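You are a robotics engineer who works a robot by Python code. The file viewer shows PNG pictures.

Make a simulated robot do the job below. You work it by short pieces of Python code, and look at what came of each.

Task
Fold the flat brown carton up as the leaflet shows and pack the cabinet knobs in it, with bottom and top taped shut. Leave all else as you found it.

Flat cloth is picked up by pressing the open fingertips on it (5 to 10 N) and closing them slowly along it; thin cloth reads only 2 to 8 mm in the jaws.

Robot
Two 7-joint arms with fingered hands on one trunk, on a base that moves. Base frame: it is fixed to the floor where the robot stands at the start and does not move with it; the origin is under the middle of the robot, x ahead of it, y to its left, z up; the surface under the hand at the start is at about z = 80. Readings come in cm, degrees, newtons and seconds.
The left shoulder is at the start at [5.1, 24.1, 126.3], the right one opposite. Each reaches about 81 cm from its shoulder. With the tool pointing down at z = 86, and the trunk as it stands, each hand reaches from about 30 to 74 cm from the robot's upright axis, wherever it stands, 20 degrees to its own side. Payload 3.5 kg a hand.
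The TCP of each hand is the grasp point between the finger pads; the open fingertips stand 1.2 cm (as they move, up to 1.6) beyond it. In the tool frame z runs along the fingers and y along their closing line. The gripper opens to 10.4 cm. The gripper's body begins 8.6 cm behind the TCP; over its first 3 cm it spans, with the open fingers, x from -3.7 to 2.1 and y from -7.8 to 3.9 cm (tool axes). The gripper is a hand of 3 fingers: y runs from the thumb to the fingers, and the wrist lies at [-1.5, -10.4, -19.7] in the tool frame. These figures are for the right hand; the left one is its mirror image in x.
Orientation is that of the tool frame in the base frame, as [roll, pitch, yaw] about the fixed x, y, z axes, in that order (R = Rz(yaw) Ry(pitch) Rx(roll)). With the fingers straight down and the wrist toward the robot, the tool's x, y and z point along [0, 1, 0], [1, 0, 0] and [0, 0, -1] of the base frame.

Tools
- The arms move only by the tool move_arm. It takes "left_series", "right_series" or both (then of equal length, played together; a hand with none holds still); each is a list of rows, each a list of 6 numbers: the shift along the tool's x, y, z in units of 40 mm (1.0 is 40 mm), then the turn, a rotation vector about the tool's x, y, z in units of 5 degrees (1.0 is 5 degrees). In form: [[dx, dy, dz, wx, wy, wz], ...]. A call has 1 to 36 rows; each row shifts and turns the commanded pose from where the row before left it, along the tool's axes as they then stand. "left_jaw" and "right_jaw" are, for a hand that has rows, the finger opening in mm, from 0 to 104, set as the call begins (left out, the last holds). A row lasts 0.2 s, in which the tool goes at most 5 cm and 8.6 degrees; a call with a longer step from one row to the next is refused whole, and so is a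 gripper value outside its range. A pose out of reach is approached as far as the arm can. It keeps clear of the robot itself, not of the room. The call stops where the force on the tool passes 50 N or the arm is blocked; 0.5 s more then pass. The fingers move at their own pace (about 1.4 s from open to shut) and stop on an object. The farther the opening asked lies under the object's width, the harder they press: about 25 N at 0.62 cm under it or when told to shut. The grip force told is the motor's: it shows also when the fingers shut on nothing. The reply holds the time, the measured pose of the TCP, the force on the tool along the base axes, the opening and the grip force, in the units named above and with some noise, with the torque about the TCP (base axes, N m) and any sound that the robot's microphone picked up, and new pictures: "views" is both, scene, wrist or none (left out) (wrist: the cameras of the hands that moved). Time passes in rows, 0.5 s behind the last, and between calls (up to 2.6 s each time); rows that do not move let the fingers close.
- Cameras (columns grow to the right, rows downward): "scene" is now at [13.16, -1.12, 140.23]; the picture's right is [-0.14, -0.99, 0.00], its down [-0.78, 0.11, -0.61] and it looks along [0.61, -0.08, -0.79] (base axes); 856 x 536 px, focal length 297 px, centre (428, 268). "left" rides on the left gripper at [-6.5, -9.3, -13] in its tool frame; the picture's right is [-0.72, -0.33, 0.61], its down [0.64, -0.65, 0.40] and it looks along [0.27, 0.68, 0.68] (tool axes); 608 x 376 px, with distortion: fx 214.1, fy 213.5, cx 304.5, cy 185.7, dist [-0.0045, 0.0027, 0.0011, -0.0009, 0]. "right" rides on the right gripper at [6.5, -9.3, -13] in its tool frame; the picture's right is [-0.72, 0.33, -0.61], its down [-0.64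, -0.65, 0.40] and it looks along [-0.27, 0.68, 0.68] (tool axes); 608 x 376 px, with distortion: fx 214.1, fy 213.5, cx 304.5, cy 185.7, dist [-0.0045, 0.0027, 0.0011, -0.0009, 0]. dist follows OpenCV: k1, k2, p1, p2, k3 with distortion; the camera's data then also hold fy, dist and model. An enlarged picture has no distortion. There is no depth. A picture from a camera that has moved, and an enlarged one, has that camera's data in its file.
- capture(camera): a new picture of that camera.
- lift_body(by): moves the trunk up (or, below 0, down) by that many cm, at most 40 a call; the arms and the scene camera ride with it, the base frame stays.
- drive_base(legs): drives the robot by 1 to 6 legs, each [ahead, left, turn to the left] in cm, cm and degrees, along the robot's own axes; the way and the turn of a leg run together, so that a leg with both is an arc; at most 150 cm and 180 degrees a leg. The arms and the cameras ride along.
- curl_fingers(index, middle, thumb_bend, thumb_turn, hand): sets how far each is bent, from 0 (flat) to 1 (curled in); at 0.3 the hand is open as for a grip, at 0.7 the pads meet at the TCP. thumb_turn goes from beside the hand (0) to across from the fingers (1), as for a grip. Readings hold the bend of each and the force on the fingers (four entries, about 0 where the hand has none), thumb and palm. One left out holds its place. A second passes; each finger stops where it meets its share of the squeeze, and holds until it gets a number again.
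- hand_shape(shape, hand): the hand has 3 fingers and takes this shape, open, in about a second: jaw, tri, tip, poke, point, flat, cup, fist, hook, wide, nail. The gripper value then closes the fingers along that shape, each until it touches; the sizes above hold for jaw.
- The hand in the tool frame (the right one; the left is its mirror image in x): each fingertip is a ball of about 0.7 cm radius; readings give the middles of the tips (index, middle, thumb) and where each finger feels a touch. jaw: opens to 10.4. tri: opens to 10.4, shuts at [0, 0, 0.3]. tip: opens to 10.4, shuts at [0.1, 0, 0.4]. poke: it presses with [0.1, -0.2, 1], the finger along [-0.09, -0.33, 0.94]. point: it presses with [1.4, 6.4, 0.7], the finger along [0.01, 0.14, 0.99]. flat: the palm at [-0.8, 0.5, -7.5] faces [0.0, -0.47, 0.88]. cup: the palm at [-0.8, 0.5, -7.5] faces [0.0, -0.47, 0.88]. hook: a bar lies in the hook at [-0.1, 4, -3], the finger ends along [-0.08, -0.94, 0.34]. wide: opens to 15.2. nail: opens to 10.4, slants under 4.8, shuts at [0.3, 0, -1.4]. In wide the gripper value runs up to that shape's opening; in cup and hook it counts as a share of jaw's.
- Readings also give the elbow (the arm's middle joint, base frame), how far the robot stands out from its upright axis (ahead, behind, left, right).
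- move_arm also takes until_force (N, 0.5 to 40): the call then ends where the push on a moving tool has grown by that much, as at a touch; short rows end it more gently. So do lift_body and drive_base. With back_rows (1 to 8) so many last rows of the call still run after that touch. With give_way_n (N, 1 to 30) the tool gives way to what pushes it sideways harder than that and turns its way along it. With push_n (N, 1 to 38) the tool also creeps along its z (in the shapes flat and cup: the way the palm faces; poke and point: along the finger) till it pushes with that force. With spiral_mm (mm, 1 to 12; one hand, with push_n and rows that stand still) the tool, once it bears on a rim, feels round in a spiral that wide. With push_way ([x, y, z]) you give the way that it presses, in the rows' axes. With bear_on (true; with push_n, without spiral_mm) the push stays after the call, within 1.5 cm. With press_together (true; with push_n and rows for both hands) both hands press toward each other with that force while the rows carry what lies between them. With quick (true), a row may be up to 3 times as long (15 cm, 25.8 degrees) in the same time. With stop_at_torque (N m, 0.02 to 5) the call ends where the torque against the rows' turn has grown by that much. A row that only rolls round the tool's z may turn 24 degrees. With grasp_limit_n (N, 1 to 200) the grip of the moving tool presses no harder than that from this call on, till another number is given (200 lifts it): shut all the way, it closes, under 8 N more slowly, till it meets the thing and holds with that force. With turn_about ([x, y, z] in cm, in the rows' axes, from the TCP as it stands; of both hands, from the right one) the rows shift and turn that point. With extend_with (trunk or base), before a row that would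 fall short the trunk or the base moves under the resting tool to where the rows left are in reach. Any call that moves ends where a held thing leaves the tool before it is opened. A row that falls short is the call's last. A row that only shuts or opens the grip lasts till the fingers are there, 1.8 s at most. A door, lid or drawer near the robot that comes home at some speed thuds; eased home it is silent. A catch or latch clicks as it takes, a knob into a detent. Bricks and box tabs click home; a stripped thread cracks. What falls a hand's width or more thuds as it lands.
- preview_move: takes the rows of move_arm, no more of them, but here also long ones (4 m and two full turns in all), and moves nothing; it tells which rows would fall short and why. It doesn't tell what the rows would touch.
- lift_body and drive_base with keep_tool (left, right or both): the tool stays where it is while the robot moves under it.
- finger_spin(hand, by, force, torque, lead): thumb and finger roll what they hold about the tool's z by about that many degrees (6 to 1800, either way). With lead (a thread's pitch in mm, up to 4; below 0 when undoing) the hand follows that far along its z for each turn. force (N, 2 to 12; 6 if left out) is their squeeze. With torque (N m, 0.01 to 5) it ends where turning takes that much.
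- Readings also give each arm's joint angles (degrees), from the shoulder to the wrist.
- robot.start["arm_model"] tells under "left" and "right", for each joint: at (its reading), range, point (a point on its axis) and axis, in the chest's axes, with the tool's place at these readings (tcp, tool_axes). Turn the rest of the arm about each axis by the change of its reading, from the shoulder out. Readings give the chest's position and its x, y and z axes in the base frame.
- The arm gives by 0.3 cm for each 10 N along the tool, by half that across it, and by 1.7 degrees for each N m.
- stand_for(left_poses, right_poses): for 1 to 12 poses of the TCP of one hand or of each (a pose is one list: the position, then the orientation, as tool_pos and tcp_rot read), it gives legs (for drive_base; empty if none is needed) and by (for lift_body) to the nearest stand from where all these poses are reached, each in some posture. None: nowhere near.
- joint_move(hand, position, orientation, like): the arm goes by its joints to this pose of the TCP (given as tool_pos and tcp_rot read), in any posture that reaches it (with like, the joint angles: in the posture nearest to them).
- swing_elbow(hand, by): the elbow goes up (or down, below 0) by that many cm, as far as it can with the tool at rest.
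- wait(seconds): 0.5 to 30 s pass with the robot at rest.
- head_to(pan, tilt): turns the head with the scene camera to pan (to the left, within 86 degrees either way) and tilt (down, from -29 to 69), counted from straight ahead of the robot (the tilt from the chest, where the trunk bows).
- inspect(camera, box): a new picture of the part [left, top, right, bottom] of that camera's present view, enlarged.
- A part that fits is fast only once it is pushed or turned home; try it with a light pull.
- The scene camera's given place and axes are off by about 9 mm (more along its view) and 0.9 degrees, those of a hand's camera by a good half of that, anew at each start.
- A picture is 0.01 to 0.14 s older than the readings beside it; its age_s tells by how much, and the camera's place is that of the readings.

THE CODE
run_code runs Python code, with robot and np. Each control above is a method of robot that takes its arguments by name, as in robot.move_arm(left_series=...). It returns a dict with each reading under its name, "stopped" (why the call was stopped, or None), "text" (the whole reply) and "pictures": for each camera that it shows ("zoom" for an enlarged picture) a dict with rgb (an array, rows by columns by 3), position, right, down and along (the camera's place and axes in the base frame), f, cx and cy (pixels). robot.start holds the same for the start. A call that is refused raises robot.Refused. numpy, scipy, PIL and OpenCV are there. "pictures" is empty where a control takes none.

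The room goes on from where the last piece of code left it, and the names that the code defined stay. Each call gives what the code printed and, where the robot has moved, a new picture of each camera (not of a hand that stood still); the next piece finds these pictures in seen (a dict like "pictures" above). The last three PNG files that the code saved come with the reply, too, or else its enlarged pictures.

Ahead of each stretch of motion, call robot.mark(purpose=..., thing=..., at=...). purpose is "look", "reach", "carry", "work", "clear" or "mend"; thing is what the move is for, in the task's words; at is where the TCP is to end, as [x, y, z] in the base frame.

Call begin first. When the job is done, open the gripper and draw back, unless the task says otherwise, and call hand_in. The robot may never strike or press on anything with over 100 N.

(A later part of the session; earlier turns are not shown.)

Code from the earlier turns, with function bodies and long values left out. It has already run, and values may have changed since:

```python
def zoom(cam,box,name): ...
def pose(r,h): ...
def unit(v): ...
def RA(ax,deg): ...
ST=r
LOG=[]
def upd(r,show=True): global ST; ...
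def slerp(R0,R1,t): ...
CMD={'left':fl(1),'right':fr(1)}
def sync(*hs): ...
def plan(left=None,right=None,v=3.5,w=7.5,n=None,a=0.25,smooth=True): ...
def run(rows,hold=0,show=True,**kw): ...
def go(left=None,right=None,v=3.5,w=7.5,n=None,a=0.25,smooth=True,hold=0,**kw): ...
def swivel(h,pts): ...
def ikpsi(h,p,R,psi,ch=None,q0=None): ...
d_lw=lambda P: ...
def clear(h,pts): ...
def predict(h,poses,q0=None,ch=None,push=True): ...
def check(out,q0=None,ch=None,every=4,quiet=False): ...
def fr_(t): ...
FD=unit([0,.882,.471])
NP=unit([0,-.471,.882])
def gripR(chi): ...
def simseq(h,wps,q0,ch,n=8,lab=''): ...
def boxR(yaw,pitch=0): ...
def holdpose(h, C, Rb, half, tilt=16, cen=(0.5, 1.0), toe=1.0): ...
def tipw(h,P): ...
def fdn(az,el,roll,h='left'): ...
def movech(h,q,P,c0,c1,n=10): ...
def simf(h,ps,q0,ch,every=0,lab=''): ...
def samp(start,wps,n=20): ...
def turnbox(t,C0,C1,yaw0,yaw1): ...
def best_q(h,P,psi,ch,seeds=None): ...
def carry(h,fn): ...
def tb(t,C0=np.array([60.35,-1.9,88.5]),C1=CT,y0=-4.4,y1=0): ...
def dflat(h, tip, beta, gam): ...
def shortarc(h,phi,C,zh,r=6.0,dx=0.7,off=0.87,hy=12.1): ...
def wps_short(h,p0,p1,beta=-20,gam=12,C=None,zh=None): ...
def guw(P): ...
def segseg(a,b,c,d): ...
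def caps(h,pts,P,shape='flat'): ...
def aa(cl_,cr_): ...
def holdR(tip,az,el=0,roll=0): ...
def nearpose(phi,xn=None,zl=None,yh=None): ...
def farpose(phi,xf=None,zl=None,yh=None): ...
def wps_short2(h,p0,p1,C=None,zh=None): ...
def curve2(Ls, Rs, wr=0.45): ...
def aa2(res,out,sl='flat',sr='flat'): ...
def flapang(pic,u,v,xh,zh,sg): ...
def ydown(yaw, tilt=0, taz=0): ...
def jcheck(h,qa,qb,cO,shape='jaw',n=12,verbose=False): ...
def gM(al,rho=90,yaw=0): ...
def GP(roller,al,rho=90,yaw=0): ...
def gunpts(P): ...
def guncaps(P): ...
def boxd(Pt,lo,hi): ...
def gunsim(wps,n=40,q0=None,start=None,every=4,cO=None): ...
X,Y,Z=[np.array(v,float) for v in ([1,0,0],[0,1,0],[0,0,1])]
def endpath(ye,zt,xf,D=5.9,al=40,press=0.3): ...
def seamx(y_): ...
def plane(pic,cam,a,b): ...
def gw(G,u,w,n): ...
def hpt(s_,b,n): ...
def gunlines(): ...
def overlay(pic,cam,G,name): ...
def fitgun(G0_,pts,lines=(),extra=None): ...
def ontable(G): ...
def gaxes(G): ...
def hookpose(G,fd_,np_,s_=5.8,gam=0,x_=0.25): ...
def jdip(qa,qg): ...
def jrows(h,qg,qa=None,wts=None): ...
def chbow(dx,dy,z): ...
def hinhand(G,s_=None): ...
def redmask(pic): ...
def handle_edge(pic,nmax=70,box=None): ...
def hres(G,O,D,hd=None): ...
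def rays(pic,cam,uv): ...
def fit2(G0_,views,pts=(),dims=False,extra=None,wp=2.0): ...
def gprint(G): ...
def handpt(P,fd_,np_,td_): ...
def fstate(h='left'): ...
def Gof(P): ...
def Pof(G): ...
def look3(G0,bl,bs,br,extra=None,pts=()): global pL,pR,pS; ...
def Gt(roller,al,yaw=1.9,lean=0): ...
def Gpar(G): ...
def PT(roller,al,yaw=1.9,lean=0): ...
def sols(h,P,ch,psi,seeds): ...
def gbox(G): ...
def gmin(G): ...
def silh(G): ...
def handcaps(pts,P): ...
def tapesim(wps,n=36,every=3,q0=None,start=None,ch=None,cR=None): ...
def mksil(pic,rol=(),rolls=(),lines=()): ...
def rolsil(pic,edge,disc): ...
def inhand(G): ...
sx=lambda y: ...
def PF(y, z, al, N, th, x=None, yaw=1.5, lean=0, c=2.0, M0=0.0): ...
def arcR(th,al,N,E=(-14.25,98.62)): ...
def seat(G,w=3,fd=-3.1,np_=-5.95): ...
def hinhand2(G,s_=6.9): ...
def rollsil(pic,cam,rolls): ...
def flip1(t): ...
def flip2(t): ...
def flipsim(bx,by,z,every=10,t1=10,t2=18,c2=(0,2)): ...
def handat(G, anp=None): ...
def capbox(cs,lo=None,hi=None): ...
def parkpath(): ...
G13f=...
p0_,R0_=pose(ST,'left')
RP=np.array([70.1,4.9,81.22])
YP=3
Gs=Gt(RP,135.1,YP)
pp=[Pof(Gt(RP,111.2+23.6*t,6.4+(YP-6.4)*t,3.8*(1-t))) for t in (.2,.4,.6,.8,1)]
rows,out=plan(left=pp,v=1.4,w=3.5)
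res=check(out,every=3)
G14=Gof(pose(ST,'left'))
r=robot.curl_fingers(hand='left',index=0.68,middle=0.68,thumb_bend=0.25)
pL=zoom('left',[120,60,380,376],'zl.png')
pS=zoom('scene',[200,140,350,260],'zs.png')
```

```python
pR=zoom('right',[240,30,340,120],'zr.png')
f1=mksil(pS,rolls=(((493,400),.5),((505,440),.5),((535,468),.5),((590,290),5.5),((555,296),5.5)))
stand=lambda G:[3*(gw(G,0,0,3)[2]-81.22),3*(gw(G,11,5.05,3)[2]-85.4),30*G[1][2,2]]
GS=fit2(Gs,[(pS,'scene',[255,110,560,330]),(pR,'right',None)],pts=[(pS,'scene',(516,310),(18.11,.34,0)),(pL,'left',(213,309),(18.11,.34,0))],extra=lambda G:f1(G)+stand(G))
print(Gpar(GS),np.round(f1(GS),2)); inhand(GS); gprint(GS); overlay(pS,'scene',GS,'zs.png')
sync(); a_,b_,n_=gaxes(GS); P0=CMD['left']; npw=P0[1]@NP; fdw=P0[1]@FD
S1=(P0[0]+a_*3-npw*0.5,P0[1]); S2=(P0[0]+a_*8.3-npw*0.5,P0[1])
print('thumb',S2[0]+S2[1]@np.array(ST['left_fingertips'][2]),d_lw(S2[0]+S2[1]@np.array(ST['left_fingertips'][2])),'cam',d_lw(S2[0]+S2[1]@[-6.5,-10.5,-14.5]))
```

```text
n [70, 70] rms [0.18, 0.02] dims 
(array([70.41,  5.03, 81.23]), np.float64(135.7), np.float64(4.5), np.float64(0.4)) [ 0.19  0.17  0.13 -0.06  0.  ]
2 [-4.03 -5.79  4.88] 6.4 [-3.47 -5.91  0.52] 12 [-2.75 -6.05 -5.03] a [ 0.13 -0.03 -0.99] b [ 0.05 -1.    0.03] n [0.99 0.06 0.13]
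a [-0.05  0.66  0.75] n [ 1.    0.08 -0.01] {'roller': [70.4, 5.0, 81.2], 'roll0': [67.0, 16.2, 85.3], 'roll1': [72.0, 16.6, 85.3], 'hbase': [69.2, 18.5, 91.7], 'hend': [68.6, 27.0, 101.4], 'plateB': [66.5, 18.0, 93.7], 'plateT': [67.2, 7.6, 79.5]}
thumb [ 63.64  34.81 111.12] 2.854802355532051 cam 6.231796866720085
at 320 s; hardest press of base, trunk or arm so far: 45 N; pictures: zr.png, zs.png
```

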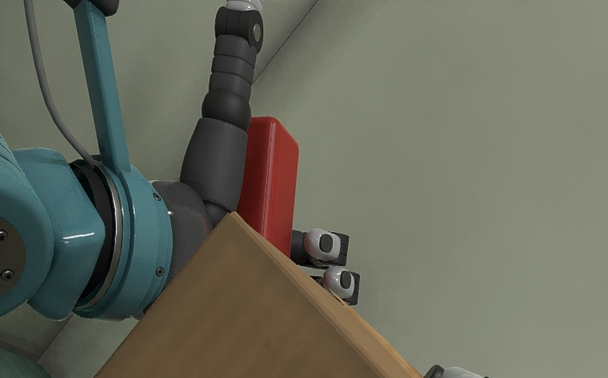

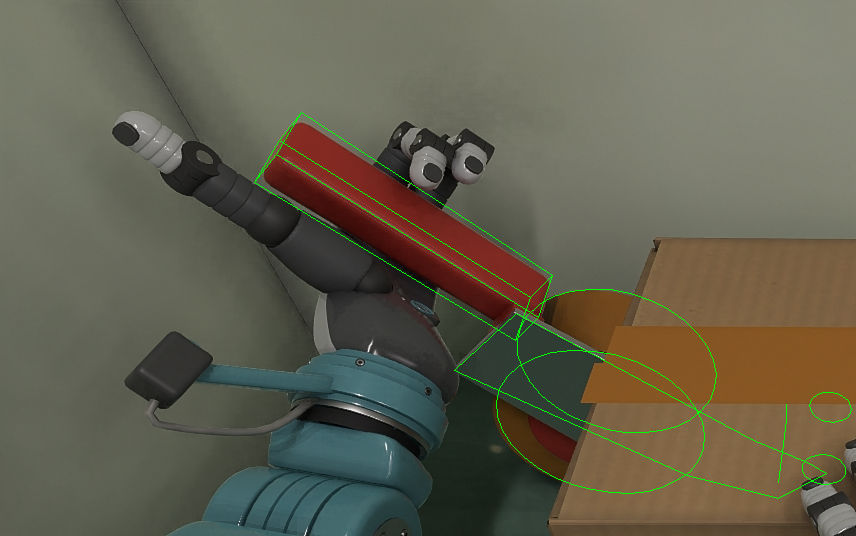

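```python
S1=(P0[0]+a_*2.5-npw*0.5-fdw*0.4,P0[1]); S2=(P0[0]+a_*8.3-npw*0.5-fdw*0.4,P0[1])
PL=holdpose('left',*flip1(0),14.2,tilt=10,cen=(0,0)); print(PL[0])
for S3 in ((np.array([62,17,112.]),slerp(P0[1],PL[1],.7)),(np.array([63,15,114.]),slerp(P0[1],PL[1],.9)),(np.array([58,13,110.]),slerp(P0[1],PL[1],1.0))):
    print('S3',S3[0])
    ps=samp(P0,[S1,S2,(S2[0]+[-5,-0.5,1.5],slerp(P0[1],PL[1],.15)),S3],16)
    for P,x in list(zip(ps,predict('left',ps)))[1::2]: print('  ',np.round(P[0],1),np.round(x[0]).astype(int),'psi',round(swivel('left',x[3])),'elb',np.round(x[3][3]),'wr',np.round(x[3][5],1),round(clear('left',x[3])['lwall'],1))
```

```text
[50.89  5.74 93.44]
S3 [ 62.  17. 112.]
   [ 72.3  22.  103.2] [ 53  33 -55  43  54  40 131] psi 70 elb [ 27.  26. 104.] wr [53.  26.9 93.1] 5.1
   [ 72.2  24.8 106.2] [ 54  38 -55  48  55  36 133] psi 71 elb [ 27.  29. 106.] wr [52.8 29.6 96.1] 2.3
   [ 70.4  24.9 107.5] [ 50  44 -52  59  57  31 128] psi 72 elb [ 24.  32. 106.] wr [51.  30.4 98. ] 1.1
   [ 67.   24.5 108.3] [ 42  52 -46  74  62  26 119] psi 74 elb [ 21.  34. 106.] wr [47.5 31.  99.6] -1.7
   [ 65.2  23.6 109.2] [ 39  57 -44  82  64  21 115] psi 76 elb [ 19.  36. 108.] wr [ 45.6  31.5 102. ] -3.5
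   [ 63.6  22.  110.2] [ 36  60 -40  90  68  14 108] psi 76 elb [ 17.  37. 108.] wr [ 44.   31.1 104.4] -4.5
   [ 62.4  19.7 111.1] [ 31  60 -30  97  73   3  97] psi 71 elb [ 16.  37. 108.] wr [ 43.  30. 107.] -4.5
   [ 62.  17. 112.] [ 26  51 -15 102  66 -15  93] psi 56 elb [ 16.  35. 104.] wr [ 42.8  28.2 109.7] -2.2
S3 [ 63.  15. 114.]
   [ 72.3  22.5 103.7] [ 53  34 -55  44  54  39 132] psi 70 elb [ 27.  27. 105.] wr [52.9 27.3 93.6] 4.6
   [ 72.1  25.  106.8] [ 54  39 -54  50  55  35 133] psi 71 elb [ 26.  29. 106.] wr [52.8 29.8 96.6] 2.1
   [ 68.6  24.7 107.9] [ 46  48 -49  68  60  29 123] psi 73 elb [ 22.  33. 106.] wr [49.1 30.7 98.7] -0.5
   [ 66.3  24.1 108.9] [ 42  55 -46  78  63  23 118] psi 76 elb [ 20.  36. 107.] wr [ 46.7  31.5 101.1] -2.7
   [ 64.9  22.8 110.1] [ 41  60 -45  86  64  16 114] psi 78 elb [ 18.  37. 109.] wr [ 45.3  31.7 104.1] -4.3
   [ 63.9  20.8 111.3] [ 41  63 -42  92  65   7 109] psi 77 elb [ 17.  38. 110.] wr [ 44.4  31.1 107.3] -5.1
   [ 63.2  18.2 112.6] [ 39  62 -34  98  64  -5 104] psi 72 elb [ 17.  38. 110.] wr [ 44.1  29.6 110.8] -5.0
   [ 63.  15. 114.] [ 42  59 -32 102  60 -18 104] psi 66 elb [ 19.  37. 110.] wr [ 44.3  27.2 114.3] -4.5
S3 [ 58.  13. 110.]
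   [ 72.3  22.9 104.1] [ 53  34 -55  45  54  39 132] psi 70 elb [ 27.  27. 105.] wr [52.9 27.7 93.9] 4.2
   [ 71.8  25.  107.1] [ 53  40 -54  52  55  34 132] psi 72 elb [ 26.  30. 106.] wr [52.5 30.1 97.1] 1.9
   [ 67.5  24.6 108.2] [ 43  50 -47  72  62  27 120] psi 74 elb [ 21.  34. 106.] wr [48.  30.9 99.3] -1.3
   [ 64.8  23.7 108.8] [ 39  58 -44  83  64  21 115] psi 77 elb [ 18.  36. 108.] wr [ 45.2  31.7 101.6] -3.6
   [ 62.3  22.  109.3] [ 34  63 -40  92  68  14 107] psi 79 elb [ 16.  38. 109.] wr [ 42.8  31.6 104.1] -5.2
   [ 60.3  19.7 109.7] [ 26  64 -29 101  75   4  94] psi 76 elb [ 14.  39. 109.] wr [ 40.9  30.5 106.7] -5.5
   [ 58.8  16.6 109.9] [ 18  54 -11 108  66 -17  91] psi 60 elb [ 13.  36. 105.] wr [ 39.8  28.5 109.2] -3.2
   [ 58.  13. 110.] [ 21  51 -11 113  56 -29  95] psi 55 elb [ 15.  35. 104.] wr [ 39.6  25.6 111.7] -2.2
at 320 s; hardest press of base, trunk or arm so far: 45 N; pictures: none, as the robot has not moved
```

```python
qc=np.array(ST['left_joint angles'])
for psi in (55,45,35,25,15):
    q,e,ea,pts=ikpsi('left',*P0,psi,None,qc); qc=q; print(psi,np.round(q),np.round(pts[3],1),round(e,2))
def simL(wps,q0,n=16,start=None,ch=None,st=2):
    ps=samp(P0 if start is None else start,wps,n); pr=predict('left',ps,q0,ch)
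    hcap=[('handle',gw(GS,*hpt(0,0,2.8)),gw(GS,*hpt(12,0,2.8)),1.9)]
    for P,x in list(zip(ps,pr))[st-1::st]: print('  ',np.round(P[0],1),np.round(x[0]).astype(int),'psi',round(swivel('left',x[3])),'elb',np.round(x[3][3]),'wr',np.round(x[3][5],1),'lw',round(clear('left',x[3])['lwall'],1),'h %.1f %s'%aa(handcaps(x[3],P)[3:9],hcap)[:2],capbox(handcaps(x[3],P)[:9]))
    return pr[-1][0]
S2b=(S2[0]+[-3,-1.2,2.2],slerp(P0[1],PL[1],.15))
print('b'); q1=simL([S1,S2,S2b,(np.array([66,12,113.]),slerp(P0[1],PL[1],.8))],None)
q25=ikpsi('left',*P0,28,None,[45,15,-20,34,10,35,160])[0]
print('a',np.round(q25)); q1=simL([S1,S2,S2b,(np.array([60,13,109.]),slerp(P0[1],PL[1],.7)),(np.array([52,8,102.]),PL[1])],q25,n=20)
```

```text
55 [ 51.  24. -43.  34.  37.  41. 136.] [ 28.4  22.4 102.9] 0.0
45 [ 49.  21. -33.  34.  25.  39. 140.] [ 28.2  21.7 102.2] 0.0
35 [ 48.  19. -23.  34.  12.  38. 145.] [ 28.   20.8 101.7] 0.0
25 [ 47.  16. -13.  34.  -2.  38. 150.] [ 28.   20.  101.3] 0.0
15 [ 46.  13.  -3.  34. -15.  39. 155.] [ 28.  19. 101.] 0.0
b
   [ 72.3  22.3 103.5] [ 53  33 -55  43  54  40 132] psi 70 elb [ 27.  27. 105.] wr [52.9 27.1 93.3] lw 4.8 h -2.4 hand (12.7, 'hand')
   [ 72.1  25.  106.5] [ 54  39 -55  49  55  36 133] psi 72 elb [ 26.  29. 106.] wr [52.8 29.8 96.4] lw 2.2 h -2.0 hand (15.4, 'hand')
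   [ 69.9  24.3 108.5] [ 49  46 -50  65  59  28 125] psi 72 elb [ 23.  32. 106.] wr [50.4 30.3 99.3] lw 0.2 h 0.5 hand (15.7, 'hand')
   [ 68.4  22.9 109.8] [ 46  51 -47  75  61  21 118] psi 72 elb [ 22.  34. 107.] wr [ 48.8  30.3 101.9] lw -1.6 h 1.8 palm (15.5, 'hand')
   [ 67.4  21.  110.9] [ 45  54 -44  82  63  13 112] psi 72 elb [ 21.  35. 108.] wr [ 47.8  29.7 104.6] lw -2.6 h 3.3 palm (15.1, 'hand')
   [ 66.7  18.5 111.9] [ 42  54 -37  88  64   3 105] psi 67 elb [ 20.  35. 107.] wr [ 47.1  28.4 107.3] lw -2.6 h 5.1 palm (14.3, 'hand')
   [ 66.2  15.5 112.6] [ 39  49 -28  93  60 -10 101] psi 58 elb [ 20.  34. 106.] wr [ 46.9  26.5 109.8] lw -1.3 h 7.1 palm (13.3, 'hand')
   [ 66.  12. 113.] [ 41  45 -26  97  52 -21 102] psi 53 elb [ 21.  33. 105.] wr [ 47.   23.8 112. ] lw 0.0 h 9.4 palm (12.2, 'hand')
a [ 47.  17. -16.  34.   2.  38. 148.]
   [ 72.3  22.7 103.9] [ 44  23 -17  44   3  32 153] psi 33 elb [ 26.  23. 101.] wr [52.9 27.6 93.7] lw 4.4 h -2.3 hand (12.8, 'fore')
   [ 72.   25.  107.1] [ 44  29 -18  51   3  27 158] psi 38 elb [ 25.  26. 102.] wr [52.6 30.  97.1] lw 2.0 h -1.7 hand (15.2, 'fore')
   [ 69.1  23.8 109. ] [ 36  36 -19  69   3  17 159] psi 45 elb [ 22.  29. 101.] wr [ 49.5  30.3 100.3] lw 1.8 h 0.9 palm (15.6, 'hand')
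   [ 66.7  21.7 109. ] [ 31  41 -20  80   2  10 160] psi 51 elb [ 19.  31. 102.] wr [ 47.1  29.6 101.7] lw 1.5 h 1.8 palm (14.4, 'hand')
   [ 64.6  18.7 109. ] [ 28  46 -21  90   1   4 159] psi 56 elb [ 17.  33. 102.] wr [ 45.   27.9 103.2] lw -0.1 h 3.6 palm (12.5, 'hand')
   [ 62.4  15.6 109. ] [ 26  50 -24  99   1  -3 159] psi 60 elb [ 16.  34. 104.] wr [ 42.9  25.8 104.9] lw -1.5 h 6.3 palm (10.5, 'hand')
   [ 60.1  13.1 109. ] [ 26  55 -28 108   2 -10 159] psi 66 elb [ 16.  36. 105.] wr [ 40.8  24.2 106.6] lw -3.2 h 9.3 palm (9.3, 'hand')
   [ 57.5  11.1 108. ] [ 23  58 -29 114   1 -14 158] psi 69 elb [ 14.  37. 106.] wr [ 38.5  22.9 106.9] lw -4.0 h 11.8 palm (7.7, 'hand')
   [ 54.8   9.4 105.3] [ 18  59 -29 119  -2 -17 156] psi 71 elb [ 13.  37. 106.] wr [ 36.1  21.6 105.6] lw -4.2 h 13.9 palm (4.9, 'fing')
   [ 52.   8. 102.] [ 12  59 -28 122  -6 -18 155] psi 72 elb [ 11.  37. 105.] wr [ 33.6  20.6 103.7] lw -4.1 h 15.9 palm (1.5, 'fing')
at 320 s; hardest press of base, trunk or arm so far: 45 N; pictures: none, as the robot has not moved
```

```python
q10=ikpsi('left',*P0,12,None,[46,13,-3,34,-15,39,155])[0]
for lab,q0 in (('now',None),('swung',q10)):
  for yw in (14,):
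    S2b=(S2[0]+[-2.5,-0.5,2.5],RA(Z,yw*.5)@slerp(P0[1],PL[1],.15))
    print(lab,yw); q1=simL([S1,S2,S2b,(np.array([65,17,112.]),RA(Z,yw)@slerp(P0[1],PL[1],.6)),(np.array([58,11,109.]),RA(Z,yw*.6)@slerp(P0[1],PL[1],.9)),(np.array([52,8,103.]),PL[1])],q0,n=22)
```

```text
now 14
   [ 72.3  22.7 103.8] [ 53  34 -55  44  54  39 132] psi 70 elb [ 27.  27. 105.] wr [52.9 27.5 93.7] lw 4.4 h -2.3 hand (13.1, 'hand')
   [ 72.  25. 107.] [ 53  40 -53  51  56  34 131] psi 71 elb [ 26.  30. 106.] wr [52.6 29.8 97. ] lw 2.2 h -1.8 hand (15.4, 'wr')
   [ 69.7  24.5 109.2] [ 41  44 -36  72  69  20 104] psi 61 elb [ 22.  32. 104.] wr [ 49.6  28.6 100.4] lw 1.0 h 1.4 hand (14.3, 'wr')
   [ 68.1  22.8 110.6] [29 29 -4 84 78 -6 68] psi 31 elb [20. 27. 98.] wr [ 47.4  27.5 103.4] lw 4.7 h 3.1 palm (13.7, 'wr')
   [ 66.6  19.7 111.6] [ 27  16   9  95  48 -25  80] psi 12 elb [20. 21. 96.] wr [ 45.5  24.9 106.3] lw 7.4 h 5.2 palm (12.5, 'wr')
   [ 64.8  16.8 112. ] [ 26  11  10 104  36 -35  83] psi 7 elb [19. 18. 95.] wr [ 43.5  22.4 108.5] lw 9.9 h 7.7 palm (12.1, 'wr')
   [ 62.5  14.4 111.4] [ 23  13   8 111  35 -40  85] psi 11 elb [18. 19. 94.] wr [ 41.4  21.5 109.2] lw 10.9 h 9.6 palm (11.0, 'hand')
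   [ 59.8  12.2 110. ] [ 18  15   7 117  36 -44  85] psi 14 elb [16. 20. 94.] wr [ 39.1  20.7 109.4] lw 11.8 h 11.6 palm (9.5, 'hand')
   [ 57.2  10.5 108.4] [ 14  18   6 121  38 -46  83] psi 18 elb [14. 21. 94.] wr [ 37.1  20.3 108.9] lw 11.6 h 13.4 palm (7.9, 'hand')
   [ 54.6   9.1 106. ] [  9  20   5 123  44 -44  80] psi 23 elb [11. 23. 94.] wr [ 35.3  20.4 107.1] lw 10.4 h 14.9 palm (5.6, 'fing')
   [ 52.   8. 103.] [  3  24   3 123  50 -39  74] psi 28 elb [ 8. 24. 94.] wr [ 33.6  20.6 104.7] lw 8.8 h 16.2 palm (2.5, 'fing')
swung 14
   [ 72.3  22.7 103.8] [ 43  18  -3  44 -19  33 163] psi 19 elb [ 26.  21. 100.] wr [52.9 27.5 93.7] lw 4.4 h -2.3 hand (12.1, 'fore')
   [ 72.  25. 107.] [ 42  23  -5  51 -20  27 169] psi 24 elb [ 26.  24. 101.] wr [52.6 29.8 97. ] lw 2.2 h -1.8 hand (14.4, 'fore')
   [ 69.7  24.5 109.2] [ 34  27  -6  72 -21  11 171] psi 30 elb [22. 26. 99.] wr [ 49.6  28.6 100.4] lw 3.4 h 1.4 hand (14.3, 'wr')
   [ 68.1  22.8 110.6] [ 30  35 -12  84 -18  -1 171] psi 41 elb [ 20.  29. 100.] wr [ 47.4  27.5 103.4] lw 3.8 h 3.1 palm (13.7, 'wr')
   [ 66.6  19.7 111.6] [ 30  42 -20  95 -15 -13 171] psi 50 elb [ 19.  32. 102.] wr [ 45.5  24.9 106.3] lw 1.2 h 5.2 palm (12.5, 'wr')
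   [ 64.8  16.8 112. ] [ 32  48 -26 104 -12 -24 169] psi 57 elb [ 18.  34. 104.] wr [ 43.5  22.4 108.5] lw -0.8 h 7.7 palm (12.1, 'wr')
   [ 62.5  14.4 111.4] [ 32  53 -30 111  -8 -27 167] psi 63 elb [ 17.  35. 105.] wr [ 41.4  21.5 109.2] lw -2.5 h 9.6 palm (11.0, 'hand')
   [ 59.8  12.2 110. ] [ 31  58 -33 117  -5 -29 165] psi 68 elb [ 16.  37. 107.] wr [ 39.1  20.7 109.4] lw -3.8 h 11.6 palm (9.5, 'hand')
   [ 57.2  10.5 108.4] [ 29  61 -35 121  -5 -28 164] psi 72 elb [ 15.  38. 108.] wr [ 37.1  20.3 108.9] lw -4.7 h 13.4 palm (7.9, 'hand')
   [ 54.6   9.1 106. ] [ 23  63 -35 123  -8 -25 164] psi 74 elb [ 14.  38. 108.] wr [ 35.3  20.3 107.1] lw -5.1 h 14.9 palm (5.6, 'fing')
   [ 52.   8. 103.] [ 17  63 -33 123 -13 -20 165] psi 76 elb [ 12.  38. 107.] wr [ 33.6  20.6 104.7] lw -5.1 h 16.2 palm (2.5, 'fing')
at 320 s; hardest press of base, trunk or arm so far: 45 N; pictures: none, as the robot has not moved
```

```python
DY=8.3
PRg=holdpose('right',*flip1(0),14.3,tilt=10,cen=(0,0)); PRo=(PRg[0]-[0,DY-3,-2],PRg[1])
Q0=CMD['right']
S2=(P0[0]+a_*8.0-npw*0.5-fdw*0.4,P0[1])
S2b=(S2[0]+[-1.8,-0.7,2.5],RA(Z,9)@slerp(P0[1],PL[1],.12))
Ls=[S1,S2,S2b,(np.array([66,17,112.]),RA(Z,15)@slerp(P0[1],PL[1],.55)),(np.array([59,9,110.]),RA(Z,9)@slerp(P0[1],PL[1],.9)),(np.array([53,2,108.]),PL[1])]
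Rs=[Q0,Q0,(Q0[0]+[-.5,0,2.0],Q0[1]),(Q0[0]+[-1,-7,4.0],slerp(Q0[1],PRg[1],.25)),(np.array([46,-16,98.5]),slerp(Q0[1],PRg[1],.7)),PRo]
F=curve2(Ls,Rs); rows,out=plan(left=F['left'],right=F['right'],v=2.6,w=6)
res=check(out,every=2); print(len(rows['left']),aa2(res,out))
print([capbox(caps('right',x[3],P)) for x,P in zip(res['right'],out['right'])][4::2])
print(PRo[0],tipw('right',PRo))
```

```text
l 1 [ 72.6  20.2 101.6] [ 53  29 -56  38  53  42 131] psi 68 elb [ 28.2  24.5 103.9] wr [53.3 25.1 91.5] 
l 3 [ 72.3  23.  104.1] [ 53  34 -55  44  54  39 132] psi 70 elb [ 27.1  27.3 104.8] wr [52.9 27.9 94. ] 
l 5 [ 71.7  24.7 107.6] [ 50  40 -48  57  60  30 122] psi 67 elb [ 25.1  30.  105.2] wr [52.  28.9 97.8] 
l 7 [ 69.6  23.4 109.8] [ 36  38 -24  77  78  12  84] psi 49 elb [ 21.2  29.7 101.5] wr [ 49.1  26.8 101.5] 
l 9 [ 67.8  20.3 111.3] [ 29  13  10  91  52 -21  74] psi 8 elb [20.9 19.2 95.7] wr [ 46.7  24.4 105. ] 
l 11 [ 66.  17. 112.] [ 27   8  11 102  35 -32  82] psi 4 elb [20.2 16.8 94.8] wr [ 44.5  21.7 107.8] 
l 13 [ 64.1  14.7 111.8] [ 24  12   6 107  31 -36  89] psi 10 elb [18.7 18.9 94.6] wr [ 42.8  20.7 108.7] 
l 15 [ 62.3  12.6 111.2] [ 22  14   5 112  31 -40  89] psi 12 elb [17.6 19.5 94.3] wr [ 41.2  19.9 109.3] 
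l 17 [ 60.4  10.5 110.5] [ 20  15   3 117  31 -45  89] psi 14 elb [16.6 20.  94.1] wr [ 39.7  19.  109.9] 
l 19 [ 58.3   8.2 109.8] [ 18  16   1 121  31 -48  89] psi 16 elb [15.6 20.4 93.9] wr [ 38.1  17.8 110.3] 
l 21 [ 56.1   5.7 109.1] [ 16  16  -1 125  32 -49  88] psi 18 elb [14.4 20.6 93.6] wr [ 36.6  16.6 110.1] 
l 23 [ 54.2   3.4 108.4] [ 14  17  -3 127  33 -50  87] psi 18 elb [13.4 20.6 93.3] wr [ 35.4  15.4 109.8] 
l 25 [ 53.1   2.2 108. ] [ 13  17  -4 129  33 -51  87] psi 19 elb [12.9 20.6 93.2] wr [ 34.7  14.7 109.7] 
l 26 [ 53.   2. 108.] [ 12  17  -4 129  33 -51  87] psi 19 elb [12.8 20.6 93.2] wr [ 34.6  14.6 109.7] 
left min clearance {'lwall': 2.4, 'leaf': 45.3, 'bwall': 18.6, 'bench': 4.7} max err 0.0 0.0
r 1 [43.4 -5.3 93. ] [ 40  17 -72 122 -11 -72  54] psi 43 elb [ 24.3 -42.3  97.6] wr [ 28.3 -15.8 105.8] 
r 3 [43.4 -5.3 93. ] [ 40  17 -72 122 -11 -72  54] psi 43 elb [ 24.3 -42.3  97.6] wr [ 28.3 -15.8 105.8] 
r 5 [43.3 -5.3 93.4] [ 41  17 -72 122 -10 -73  53] psi 43 elb [ 24.5 -42.2  97.7] wr [ 28.2 -15.8 106.2] 
r 7 [42.7 -5.8 95.4] [ 40  17 -69 126  -9 -75  55] psi 42 elb [ 24.4 -42.5  97.6] wr [ 27.7 -16.7 107.9] 
r 9 [42.5 -9.2 96.3] [ 35  25 -64 132  -7 -70  62] psi 43 elb [ 21.9 -46.5  97.4] wr [ 27.5 -21.2 107.9] 
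r 11 [ 42.4 -12.4  97. ] [ 30  32 -58 136  -5 -63  69] psi 45 elb [ 19.1 -50.1  97.7] wr [ 27.4 -25.2 107.5] 
r 13 [ 42.8 -13.8  97.6] [ 24  35 -52 137  -4 -56  78] psi 45 elb [ 16.7 -51.6  97.6] wr [ 27.5 -27.4 106.6] 
r 15 [ 43.8 -15.   98.1] [ 19  36 -46 136  -3 -50  87] psi 44 elb [ 14.7 -52.2  97.2] wr [ 28.2 -29.1 105.7] 
r 17 [ 45.1 -15.8  98.4] [ 15  35 -41 133  -3 -44  94] psi 41 elb [ 13.1 -51.7  96.5] wr [ 29.  -30.1 104.5] 
r 19 [ 46.5 -16.1  98.4] [ 11  31 -36 130  -2 -39 101] psi 36 elb [ 11.7 -50.1  95.3] wr [ 29.8 -30.3 103. ] 
r 21 [ 48.2 -16.2  97.6] [  9  26 -33 124  -2 -33 106] psi 31 elb [ 10.5 -47.9  94.1] wr [ 30.9 -30.  100.8] 
r 23 [ 49.9 -16.2  96.3] [  7  22 -30 119  -2 -28 110] psi 26 elb [  9.9 -45.7  93.1] wr [ 32.1 -29.6  98.6] 
r 25 [ 50.9 -16.3  95.5] [  7  19 -29 115  -2 -25 112] psi 23 elb [  9.7 -44.4  92.7] wr [ 32.8 -29.3  97.3] 
r 26 [ 51.1 -16.3  95.4] [  7  18 -29 114  -2 -25 112] psi 22 elb [  9.7 -44.2  92.7] wr [ 32.9 -29.2  97.1] 
right min clearance {'lwall': 48.8, 'leaf': 1.3, 'bwall': 36.8, 'bench': 8.6} max err 0.0 0.0
arm-arm 23.9
27 (19.2, 'fore', 'thumb')
[(-1.2, 'fing'), (0.6, 'fing'), (1.8, 'fing'), (2.4, 'fing'), (2.6, 'fing'), (2.7, 'fing'), (3.5, 'fing'), (4.4, 'fing'), (5.0, 'fing'), (5.6, 'fing'), (5.9, 'fing'), (5.7, 'hand')]
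[ 51.06 -16.26  95.44] [ 59.38 -22.77  92.86]
at 320 s; hardest press of base, trunk or arm so far: 45 N; pictures: none, as the robot has not moved
```

```python
robot.mark(purpose='reach',thing='carton',at=[float(x) for x in PL[0]])
# first the slide and the turn, then a look at the elbow
r=run({h:x[:10] for h,x in rows.items()},show=False); print(ST['left_joint angles'],ST['left_elbow'],r['stopped'])
if ST['left_elbow'][1]<27 and not r['stopped']:
    r=run({h:x[10:] for h,x in rows.items()})
```

```text
[28.7, 13.5, 9.0, 91.2, 51.5, -20.3, 75.8] [20.66, 19.82, 95.63] None
t 326.8 stopped: None
  L [53.03, 1.88, 107.82] [-115.5, 80.1, -177.9] F [0.9, -0.1, -0.1] M [-0.02, 0.0, 0.05] gap 12.53 grip 0.0 ff [0.1, 0.1, 0.0, 0.1, 0.0, 0.0] 
     q [12.1, 17.0, -4.5, 128.8, 32.6, -49.8, 87.3] elb [12.7, 20.65, 93.49]
  R [51.03, -16.37, 94.75] [-122.8, -78.4, 6.0] F [0.3, -0.1, 0.1] M [-0.01, 0.01, 0.02] gap 0.0 grip 0.0 ff [0.0, 0.0, 0.0, 0.0, 0.0, 0.0] 
     q [6.4, 17.7, -27.9, 114.3, 0.9, -26.8, 108.9] elb [9.61, -43.94, 92.61]
  chest [5.14, -12.03, 122.09] [0.9932, 0.0016, -0.1161] out [59.4, 24.0, 38.7, 38.7] base [0.87, -12.29, -0.0]
  >> left joints allow a turn about the tool's z of: [360.0, -110.0]
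  >> right joints allow a turn about the tool's z of: [140.0, -320.0]
  >> hardest press of base, trunk or arm so far: 45 N
  >> stops so far: 1
at 327 s; hardest press of base, trunk or arm so far: 45 N; pictures: scene, right, left
```

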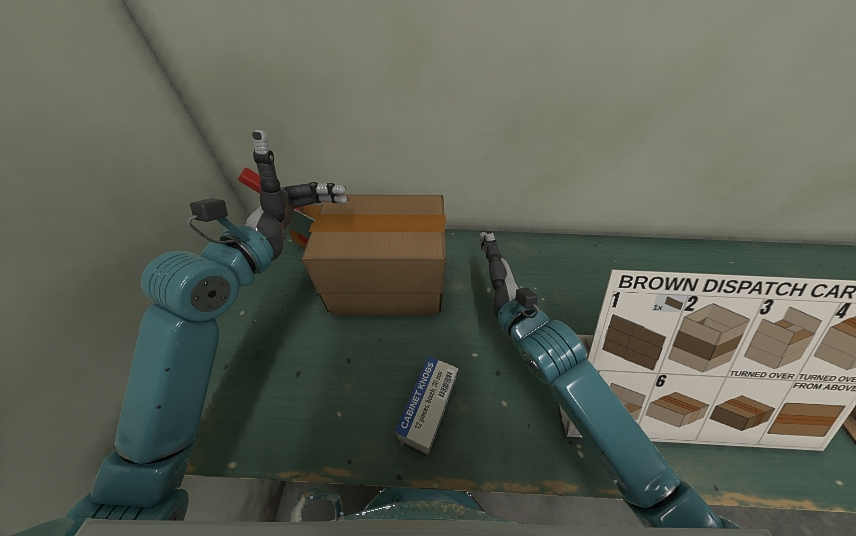

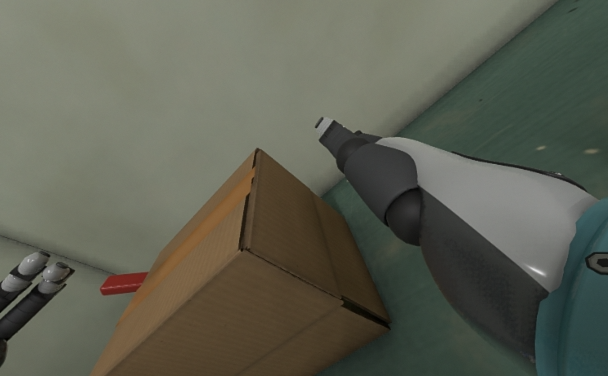

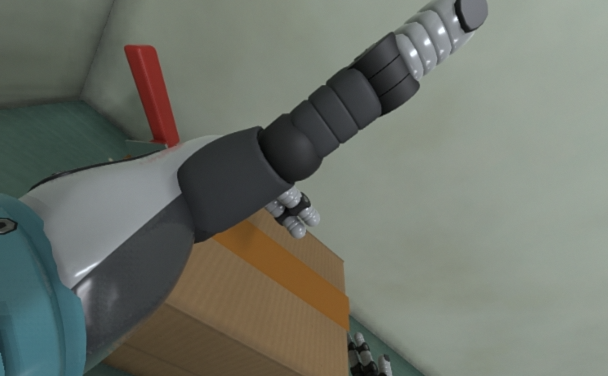

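```python
pR=zoom('right',[170,130,410,350],'zr.png'); pS=zoom('scene',[410,195,480,260],'zs.png'); pS2=zoom('scene',[600,265,856,455],'zs2.png')
```

```text
at 327 s; hardest press of base, trunk or arm so far: 45 N; pictures: zr.png, zs.png, zs2.png
```

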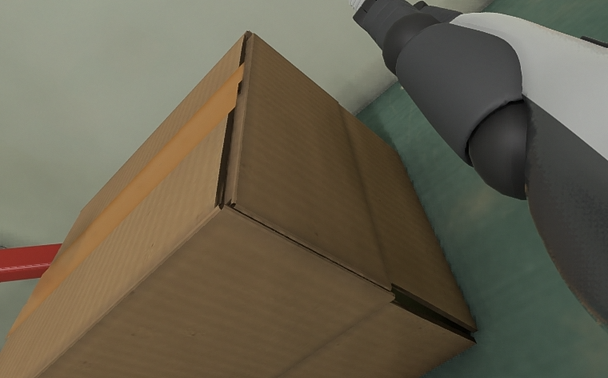

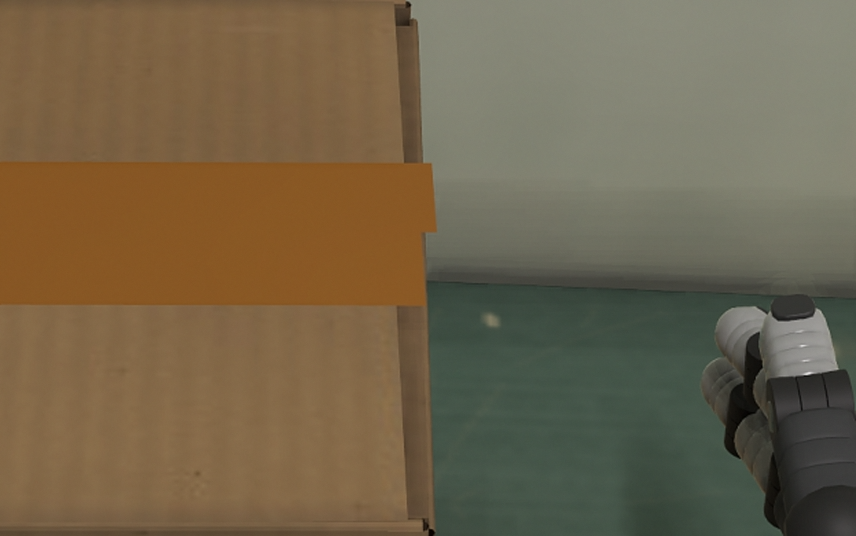

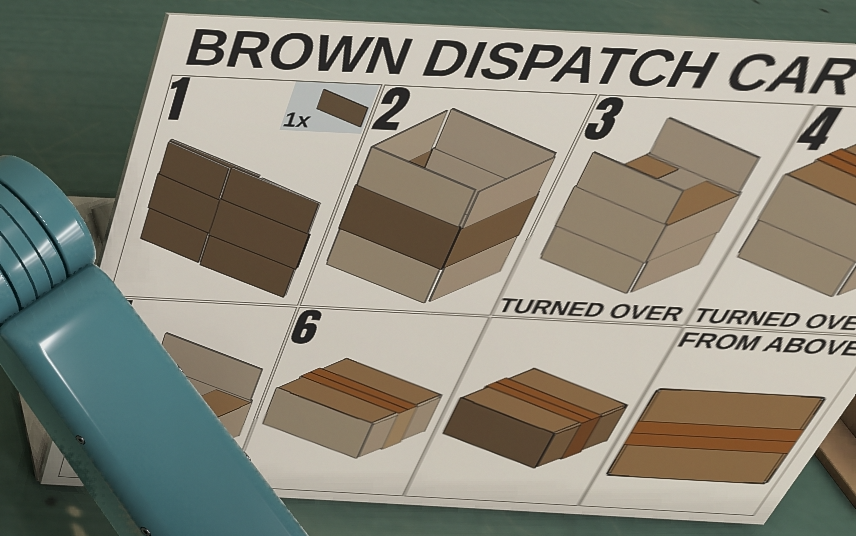

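```python
r=robot.hand_shape(shape='flat',hand='left'); upd(r,False)
r=robot.drive_base(legs=[[0,DY,0]]); upd(r); sync()
pL=zoom('left',[150,130,420,376],'zl.png')
```

```text
t 332.0 stopped: None
  L [53.04, 10.36, 107.8] [-115.5, 80.1, -177.9] F [-0.6, -0.6, 0.2] M [0.04, 0.0, -0.03] gap 0.03 grip 0.1 ff [0.0, 0.1, 0.1, 0.0, 0.0, 0.1] 
     q [12.1, 17.1, -4.4, 128.8, 32.7, -49.8, 87.3] elb [12.62, 29.2, 93.05]
  R [51.18, -8.04, 94.84] [-122.8, -78.4, 6.0] F [-0.5, 0.0, 0.3] M [-0.03, 0.0, 0.0] gap 0.0 grip 0.1 ff [0.3, 0.1, 0.0, 0.1, 0.1, 0.0] 
     q [6.4, 17.7, -27.9, 114.4, 0.8, -26.8, 108.9] elb [9.45, -35.31, 92.47]
  chest [5.21, -3.61, 122.1] [0.9932, 0.0022, -0.1161] out [61.2, 24.0, 38.8, 38.7] base [0.56, -3.5, 0.3]
  >> hardest press of base, trunk or arm so far: 45 N
  >> stops so far: 1
at 332 s; hardest press of base, trunk or arm so far: 45 N; pictures: scene, right, left, zl.png
```

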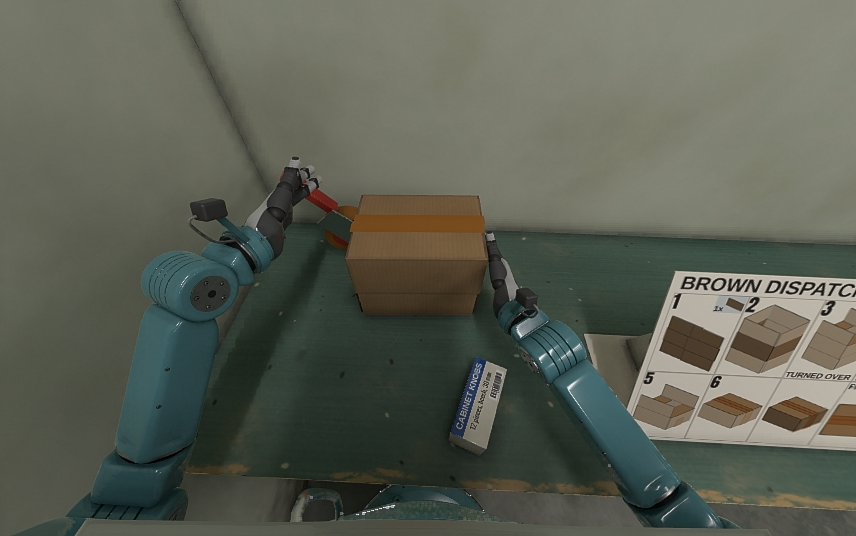

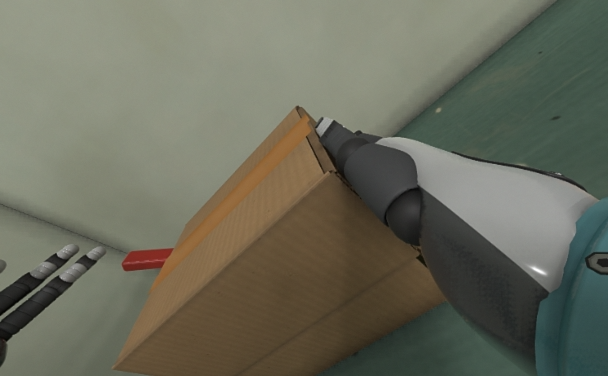

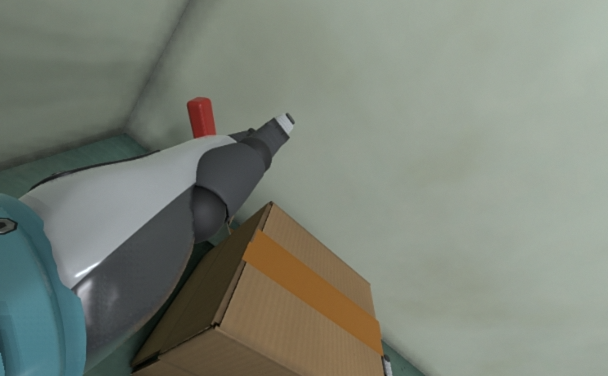

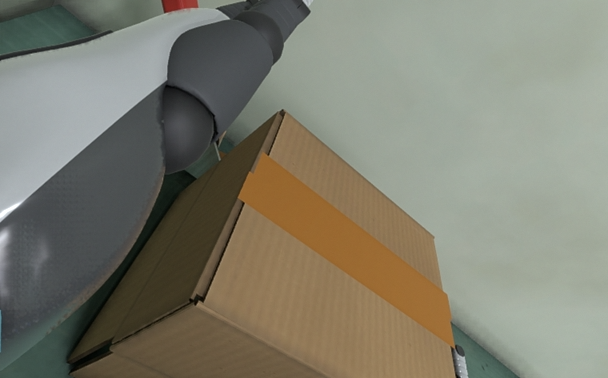

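```python
pA=zoom('scene',[690,385,775,438],'za.png'); pB=zoom('scene',[755,385,840,438],'zb.png'); pC=zoom('scene',[320,180,520,325],'zc.png')
```

```text
at 332 s; hardest press of base, trunk or arm so far: 45 N; pictures: za.png, zb.png, zc.png
```

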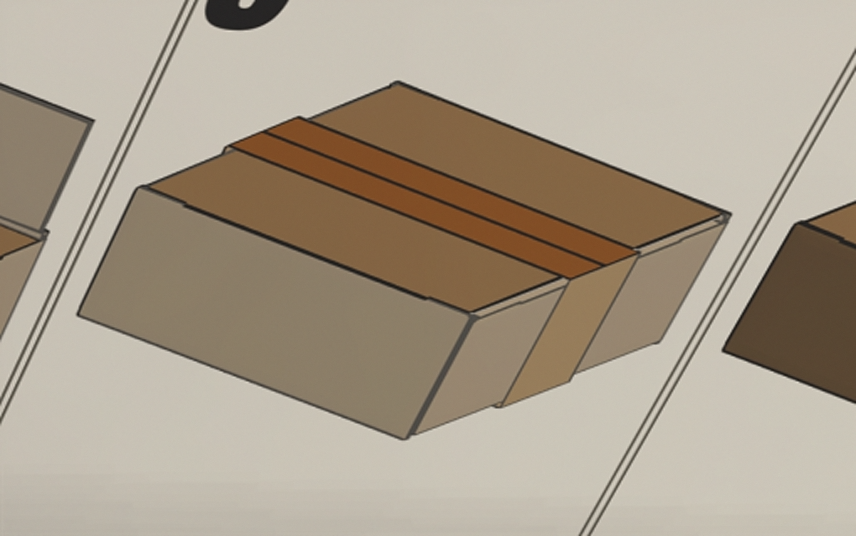

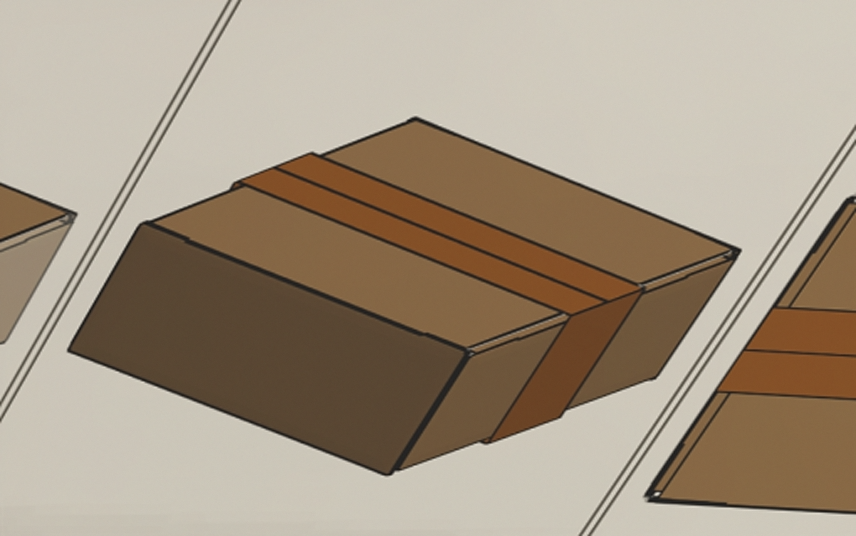

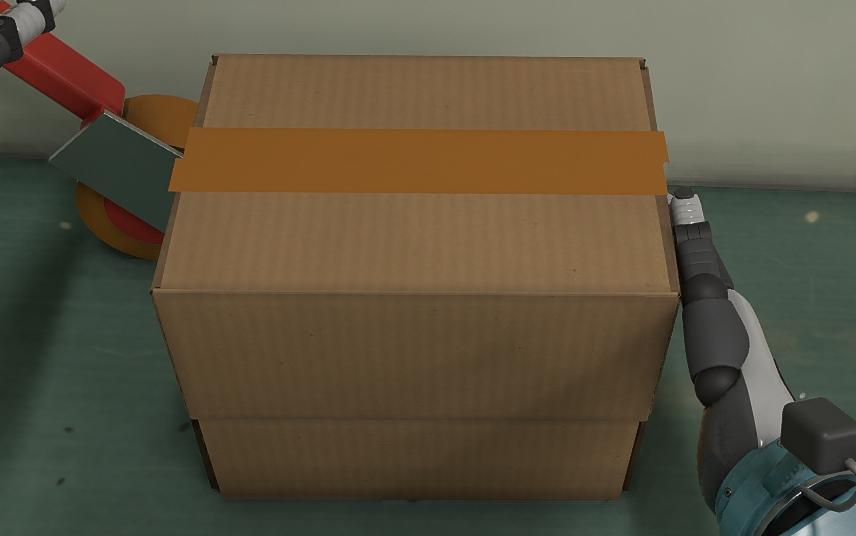

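```python
for i in range(92,100):
    l=LOG[i]; P=pose(l,'left'); g=gunpts(P); u_=unit(g['hbase']-g['roller'])
    print(i,l['time'],np.round(g['roller'],2),'elev of handle',round(np.degrees(np.arctan2(u_[2],u_[1])),1),l.get('left_mean force'),[x for x in l['text'].split('\n') if 'heard' in x])
for i,l in enumerate(LOG):
    if 274<l['time']<306: print(i,l['time'],l['left_tool_pos'],l.get('left_mean force'),[x for x in l['text'].split('\n') if 'heard' in x])
print(robot.start.keys())
print(robot.start.get('text','')[:1500])
```

```text
92 207.5 [ 57.69 -15.82  94.06] elev of handle 84.4 [0.1, -0.21, -3.97] []
93 208.8 [ 57.84 -15.67  94.19] elev of handle 84.0 [-0.18, -2.75, -4.14] []
94 210.9 [ 57.74 -15.59  97.69] elev of handle 83.7 [0.07, -3.91, -4.53] []
95 215.2 [57.66 -8.36 99.82] elev of handle 78.3 [-0.44, -0.89, 2.66] ['heard: rip, rip']
96 217.3 [57.55 -4.26 99.86] elev of handle 72.1 None ['heard: rip']
97 221.0 [57.36 -0.51 99.83] elev of handle 66.2 None ['heard: rip']
98 222.4 [57.38 -0.56 99.84] elev of handle 66.1 None []
99 226.0 [56.74  4.77 99.71] elev of handle 54.4 None ['heard: rip, snap, thud']
124 276.0 [59.02, 3.48, 117.49] [0.23, 2.46, -4.38] []
125 278.4 [59.04, 2.91, 121.0] [0.0, 2.71, -4.11] []
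126 280.3 [59.82, 5.41, 121.51] [0.04, -0.07, -4.24] []
127 283.0 [60.12, 3.85, 117.96] [0.24, 3.56, -4.51] []
128 285.3 [60.26, 3.52, 122.14] [0.23, 3.12, -4.15] []
129 289.4 [59.91, -1.63, 123.55] [0.12, 0.42, 2.43] ['heard: rip']
130 295.5 [60.83, -30.74, 116.44] [0.2, -0.53, 1.65] ['heard: rip, rip, rip, rip']
131 299.0 [61.03, -35.19, 111.31] [-0.33, -0.15, 2.2] ['heard: rip']
132 301.5 [60.95, -35.45, 110.74] [0.32, -0.53, 4.02] []
133 304.8 [60.92, -35.86, 111.27] [-0.08, -0.1, -4.17] ['heard: snap']
dict_keys(['stopped', 'text', 'time', 'left_tool_pos', 'left_tcp_rot', 'left_ft_force', 'left_moment', 'left_finger_gap', 'left_gripper_force', 'left_shape', 'left_bend', 'left_finger forces', 'left_fingertips', 'left_joint angles', 'left_elbow', 'right_tool_pos', 'right_tcp_rot', 'right_ft_force', 'right_moment', 'right_finger_gap', 'right_gripper_force', 'right_shape', 'right_bend', 'right_finger forces', 'right_fingertips', 'right_joint angles', 'right_elbow', 'trunk travel left (down, up)', 'robot x, y, heading', 'stands out', 'chest position', 'chest axes', 'head pan, tilt', 'pictures', 'arm_model'])
time: 0.0
left_tool_pos: [42.9, 9.07, 101.74]
left_tcp_rot: [179.9, 0.0, 90.0]
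left_ft_force: [-1.2, -0.3, -0.9]
left_moment: [-0.02, 0.03, 0.0]
left_finger_gap: 10.34
left_gripper_force: 0.2
left_shape: jaw
left_bend: [0.3, 0.3, 0.3, 0.97]
left_finger forces: [0.1, 0.1, 0.1, 0.0, 0.0, 0.0]
left_fingertips: [[-0.6, 5.77, 0.3], [1.07, 5.88, 0.42], [-0.01, -5.86, 0.23]]
left_joint angles: [26.5, -4.3, -27.5, 127.3, -11.9, -115.0, 20.6]
left_elbow: [18.43, 20.41, 99.69]
right_tool_pos: [40.67, -23.95, 92.95]
right_tcp_rot: [179.9, 0.0, 90.0]
right_ft_force: [0.6, 0.3, -0.2]
right_moment: [0.0, 0.03, 0.02]
right_finger_gap: 10.37
right_gripper_force: 0.1
right_shape: jaw
right_bend: [0.3, 0.3, 0.3, 0.97]
right_finger forces: [0.0, 0.1, 0.0, 0.0, 0.1, 0.0]
right_fingertips: [[0.7, 5.81, 0.37], [-1.12, 5.93, 0.43], [-0.04, -5.95, 0.23]]
right_joint angles: [4.9, 17.8, -6.2, 132.6, 10.3, -93.3, 16.4]
right_elbow: [7.82, -32.9, 97.19]
trunk travel left (down, up): [-35.9, 39.5]
robot x, y, heading: [0.05, -0.19, -0.1]
stands out: [50.5, 24.0, 29.7, 39.0]
chest position: [2.97, 0.1, 126.5]
chest axes: [[0.9964, 0.0, -0.0853], [0.0, 1.0, 0.0], [0.0853, 0.0, 0.9964]]
head pan, tilt: [-7.8, 52.3]
at 332 s; hardest press of base, trunk or arm so far: 45 N; pictures: none, as the robot has not moved
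```

```python
robot.mark(purpose='mend',thing='tape gun',at=[72.5,20,100])
r=robot.curl_fingers(hand='left',index=0.68,middle=0.68,thumb_bend=0.55,thumb_turn=0.0); upd(r); fstate('left')
pL=zoom('left',[130,40,400,300],'zl.png'); pS=zoom('scene',[220,130,360,260],'zs.png'); pR=zoom('right',[0,180,200,376],'zr.png')
```

```text
t 334.0 stopped: None
  L [52.83, 10.34, 107.84] [-115.8, 80.2, -178.1] F [-0.2, 0.6, -0.3] M [0.0, 0.0, 0.0] gap 8.34 grip 0.0 ff [0.0, 0.0, 0.1, 0.0, 0.0, 0.0] 
     q [11.9, 17.1, -4.4, 129.0, 32.6, -49.9, 87.4] elb [12.79, 29.21, 93.14]
  R [51.18, -8.07, 94.84] [-122.8, -78.4, 6.0] F [-0.4, -0.5, 0.2] M [-0.02, -0.01, -0.01] gap 0.0 grip 0.0 ff [0.1, 0.0, 0.1, 0.0, 0.0, 0.1] 
     q [6.4, 17.7, -27.9, 114.4, 0.8, -26.8, 108.9] elb [9.66, -35.31, 92.67]
  chest [5.2, -3.65, 122.11] [0.9932, 0.0022, -0.1161] out [59.4, 24.0, 38.7, 38.7] base [0.56, -3.51, 0.3]
  >> left_mean force: [-0.04, 0.0, 0.04]
  >> right_mean force: [-0.02, -0.27, 0.08]
  >> hardest press of base, trunk or arm so far: 45 N
  >> stops so far: 1
bend [0.53, 0.56, 0.81, 0.22] fd [ 2.6  2.2 -1. ] np [-0.7  0.1 -5.5] x [-0.76  1.21 -8.48] ff [0.0, 0.0, 0.1, 0.0, 0.0, 0.0]
at 334 s; hardest press of base, trunk or arm so far: 45 N; pictures: scene, left, zl.png, zs.png, zr.png
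```

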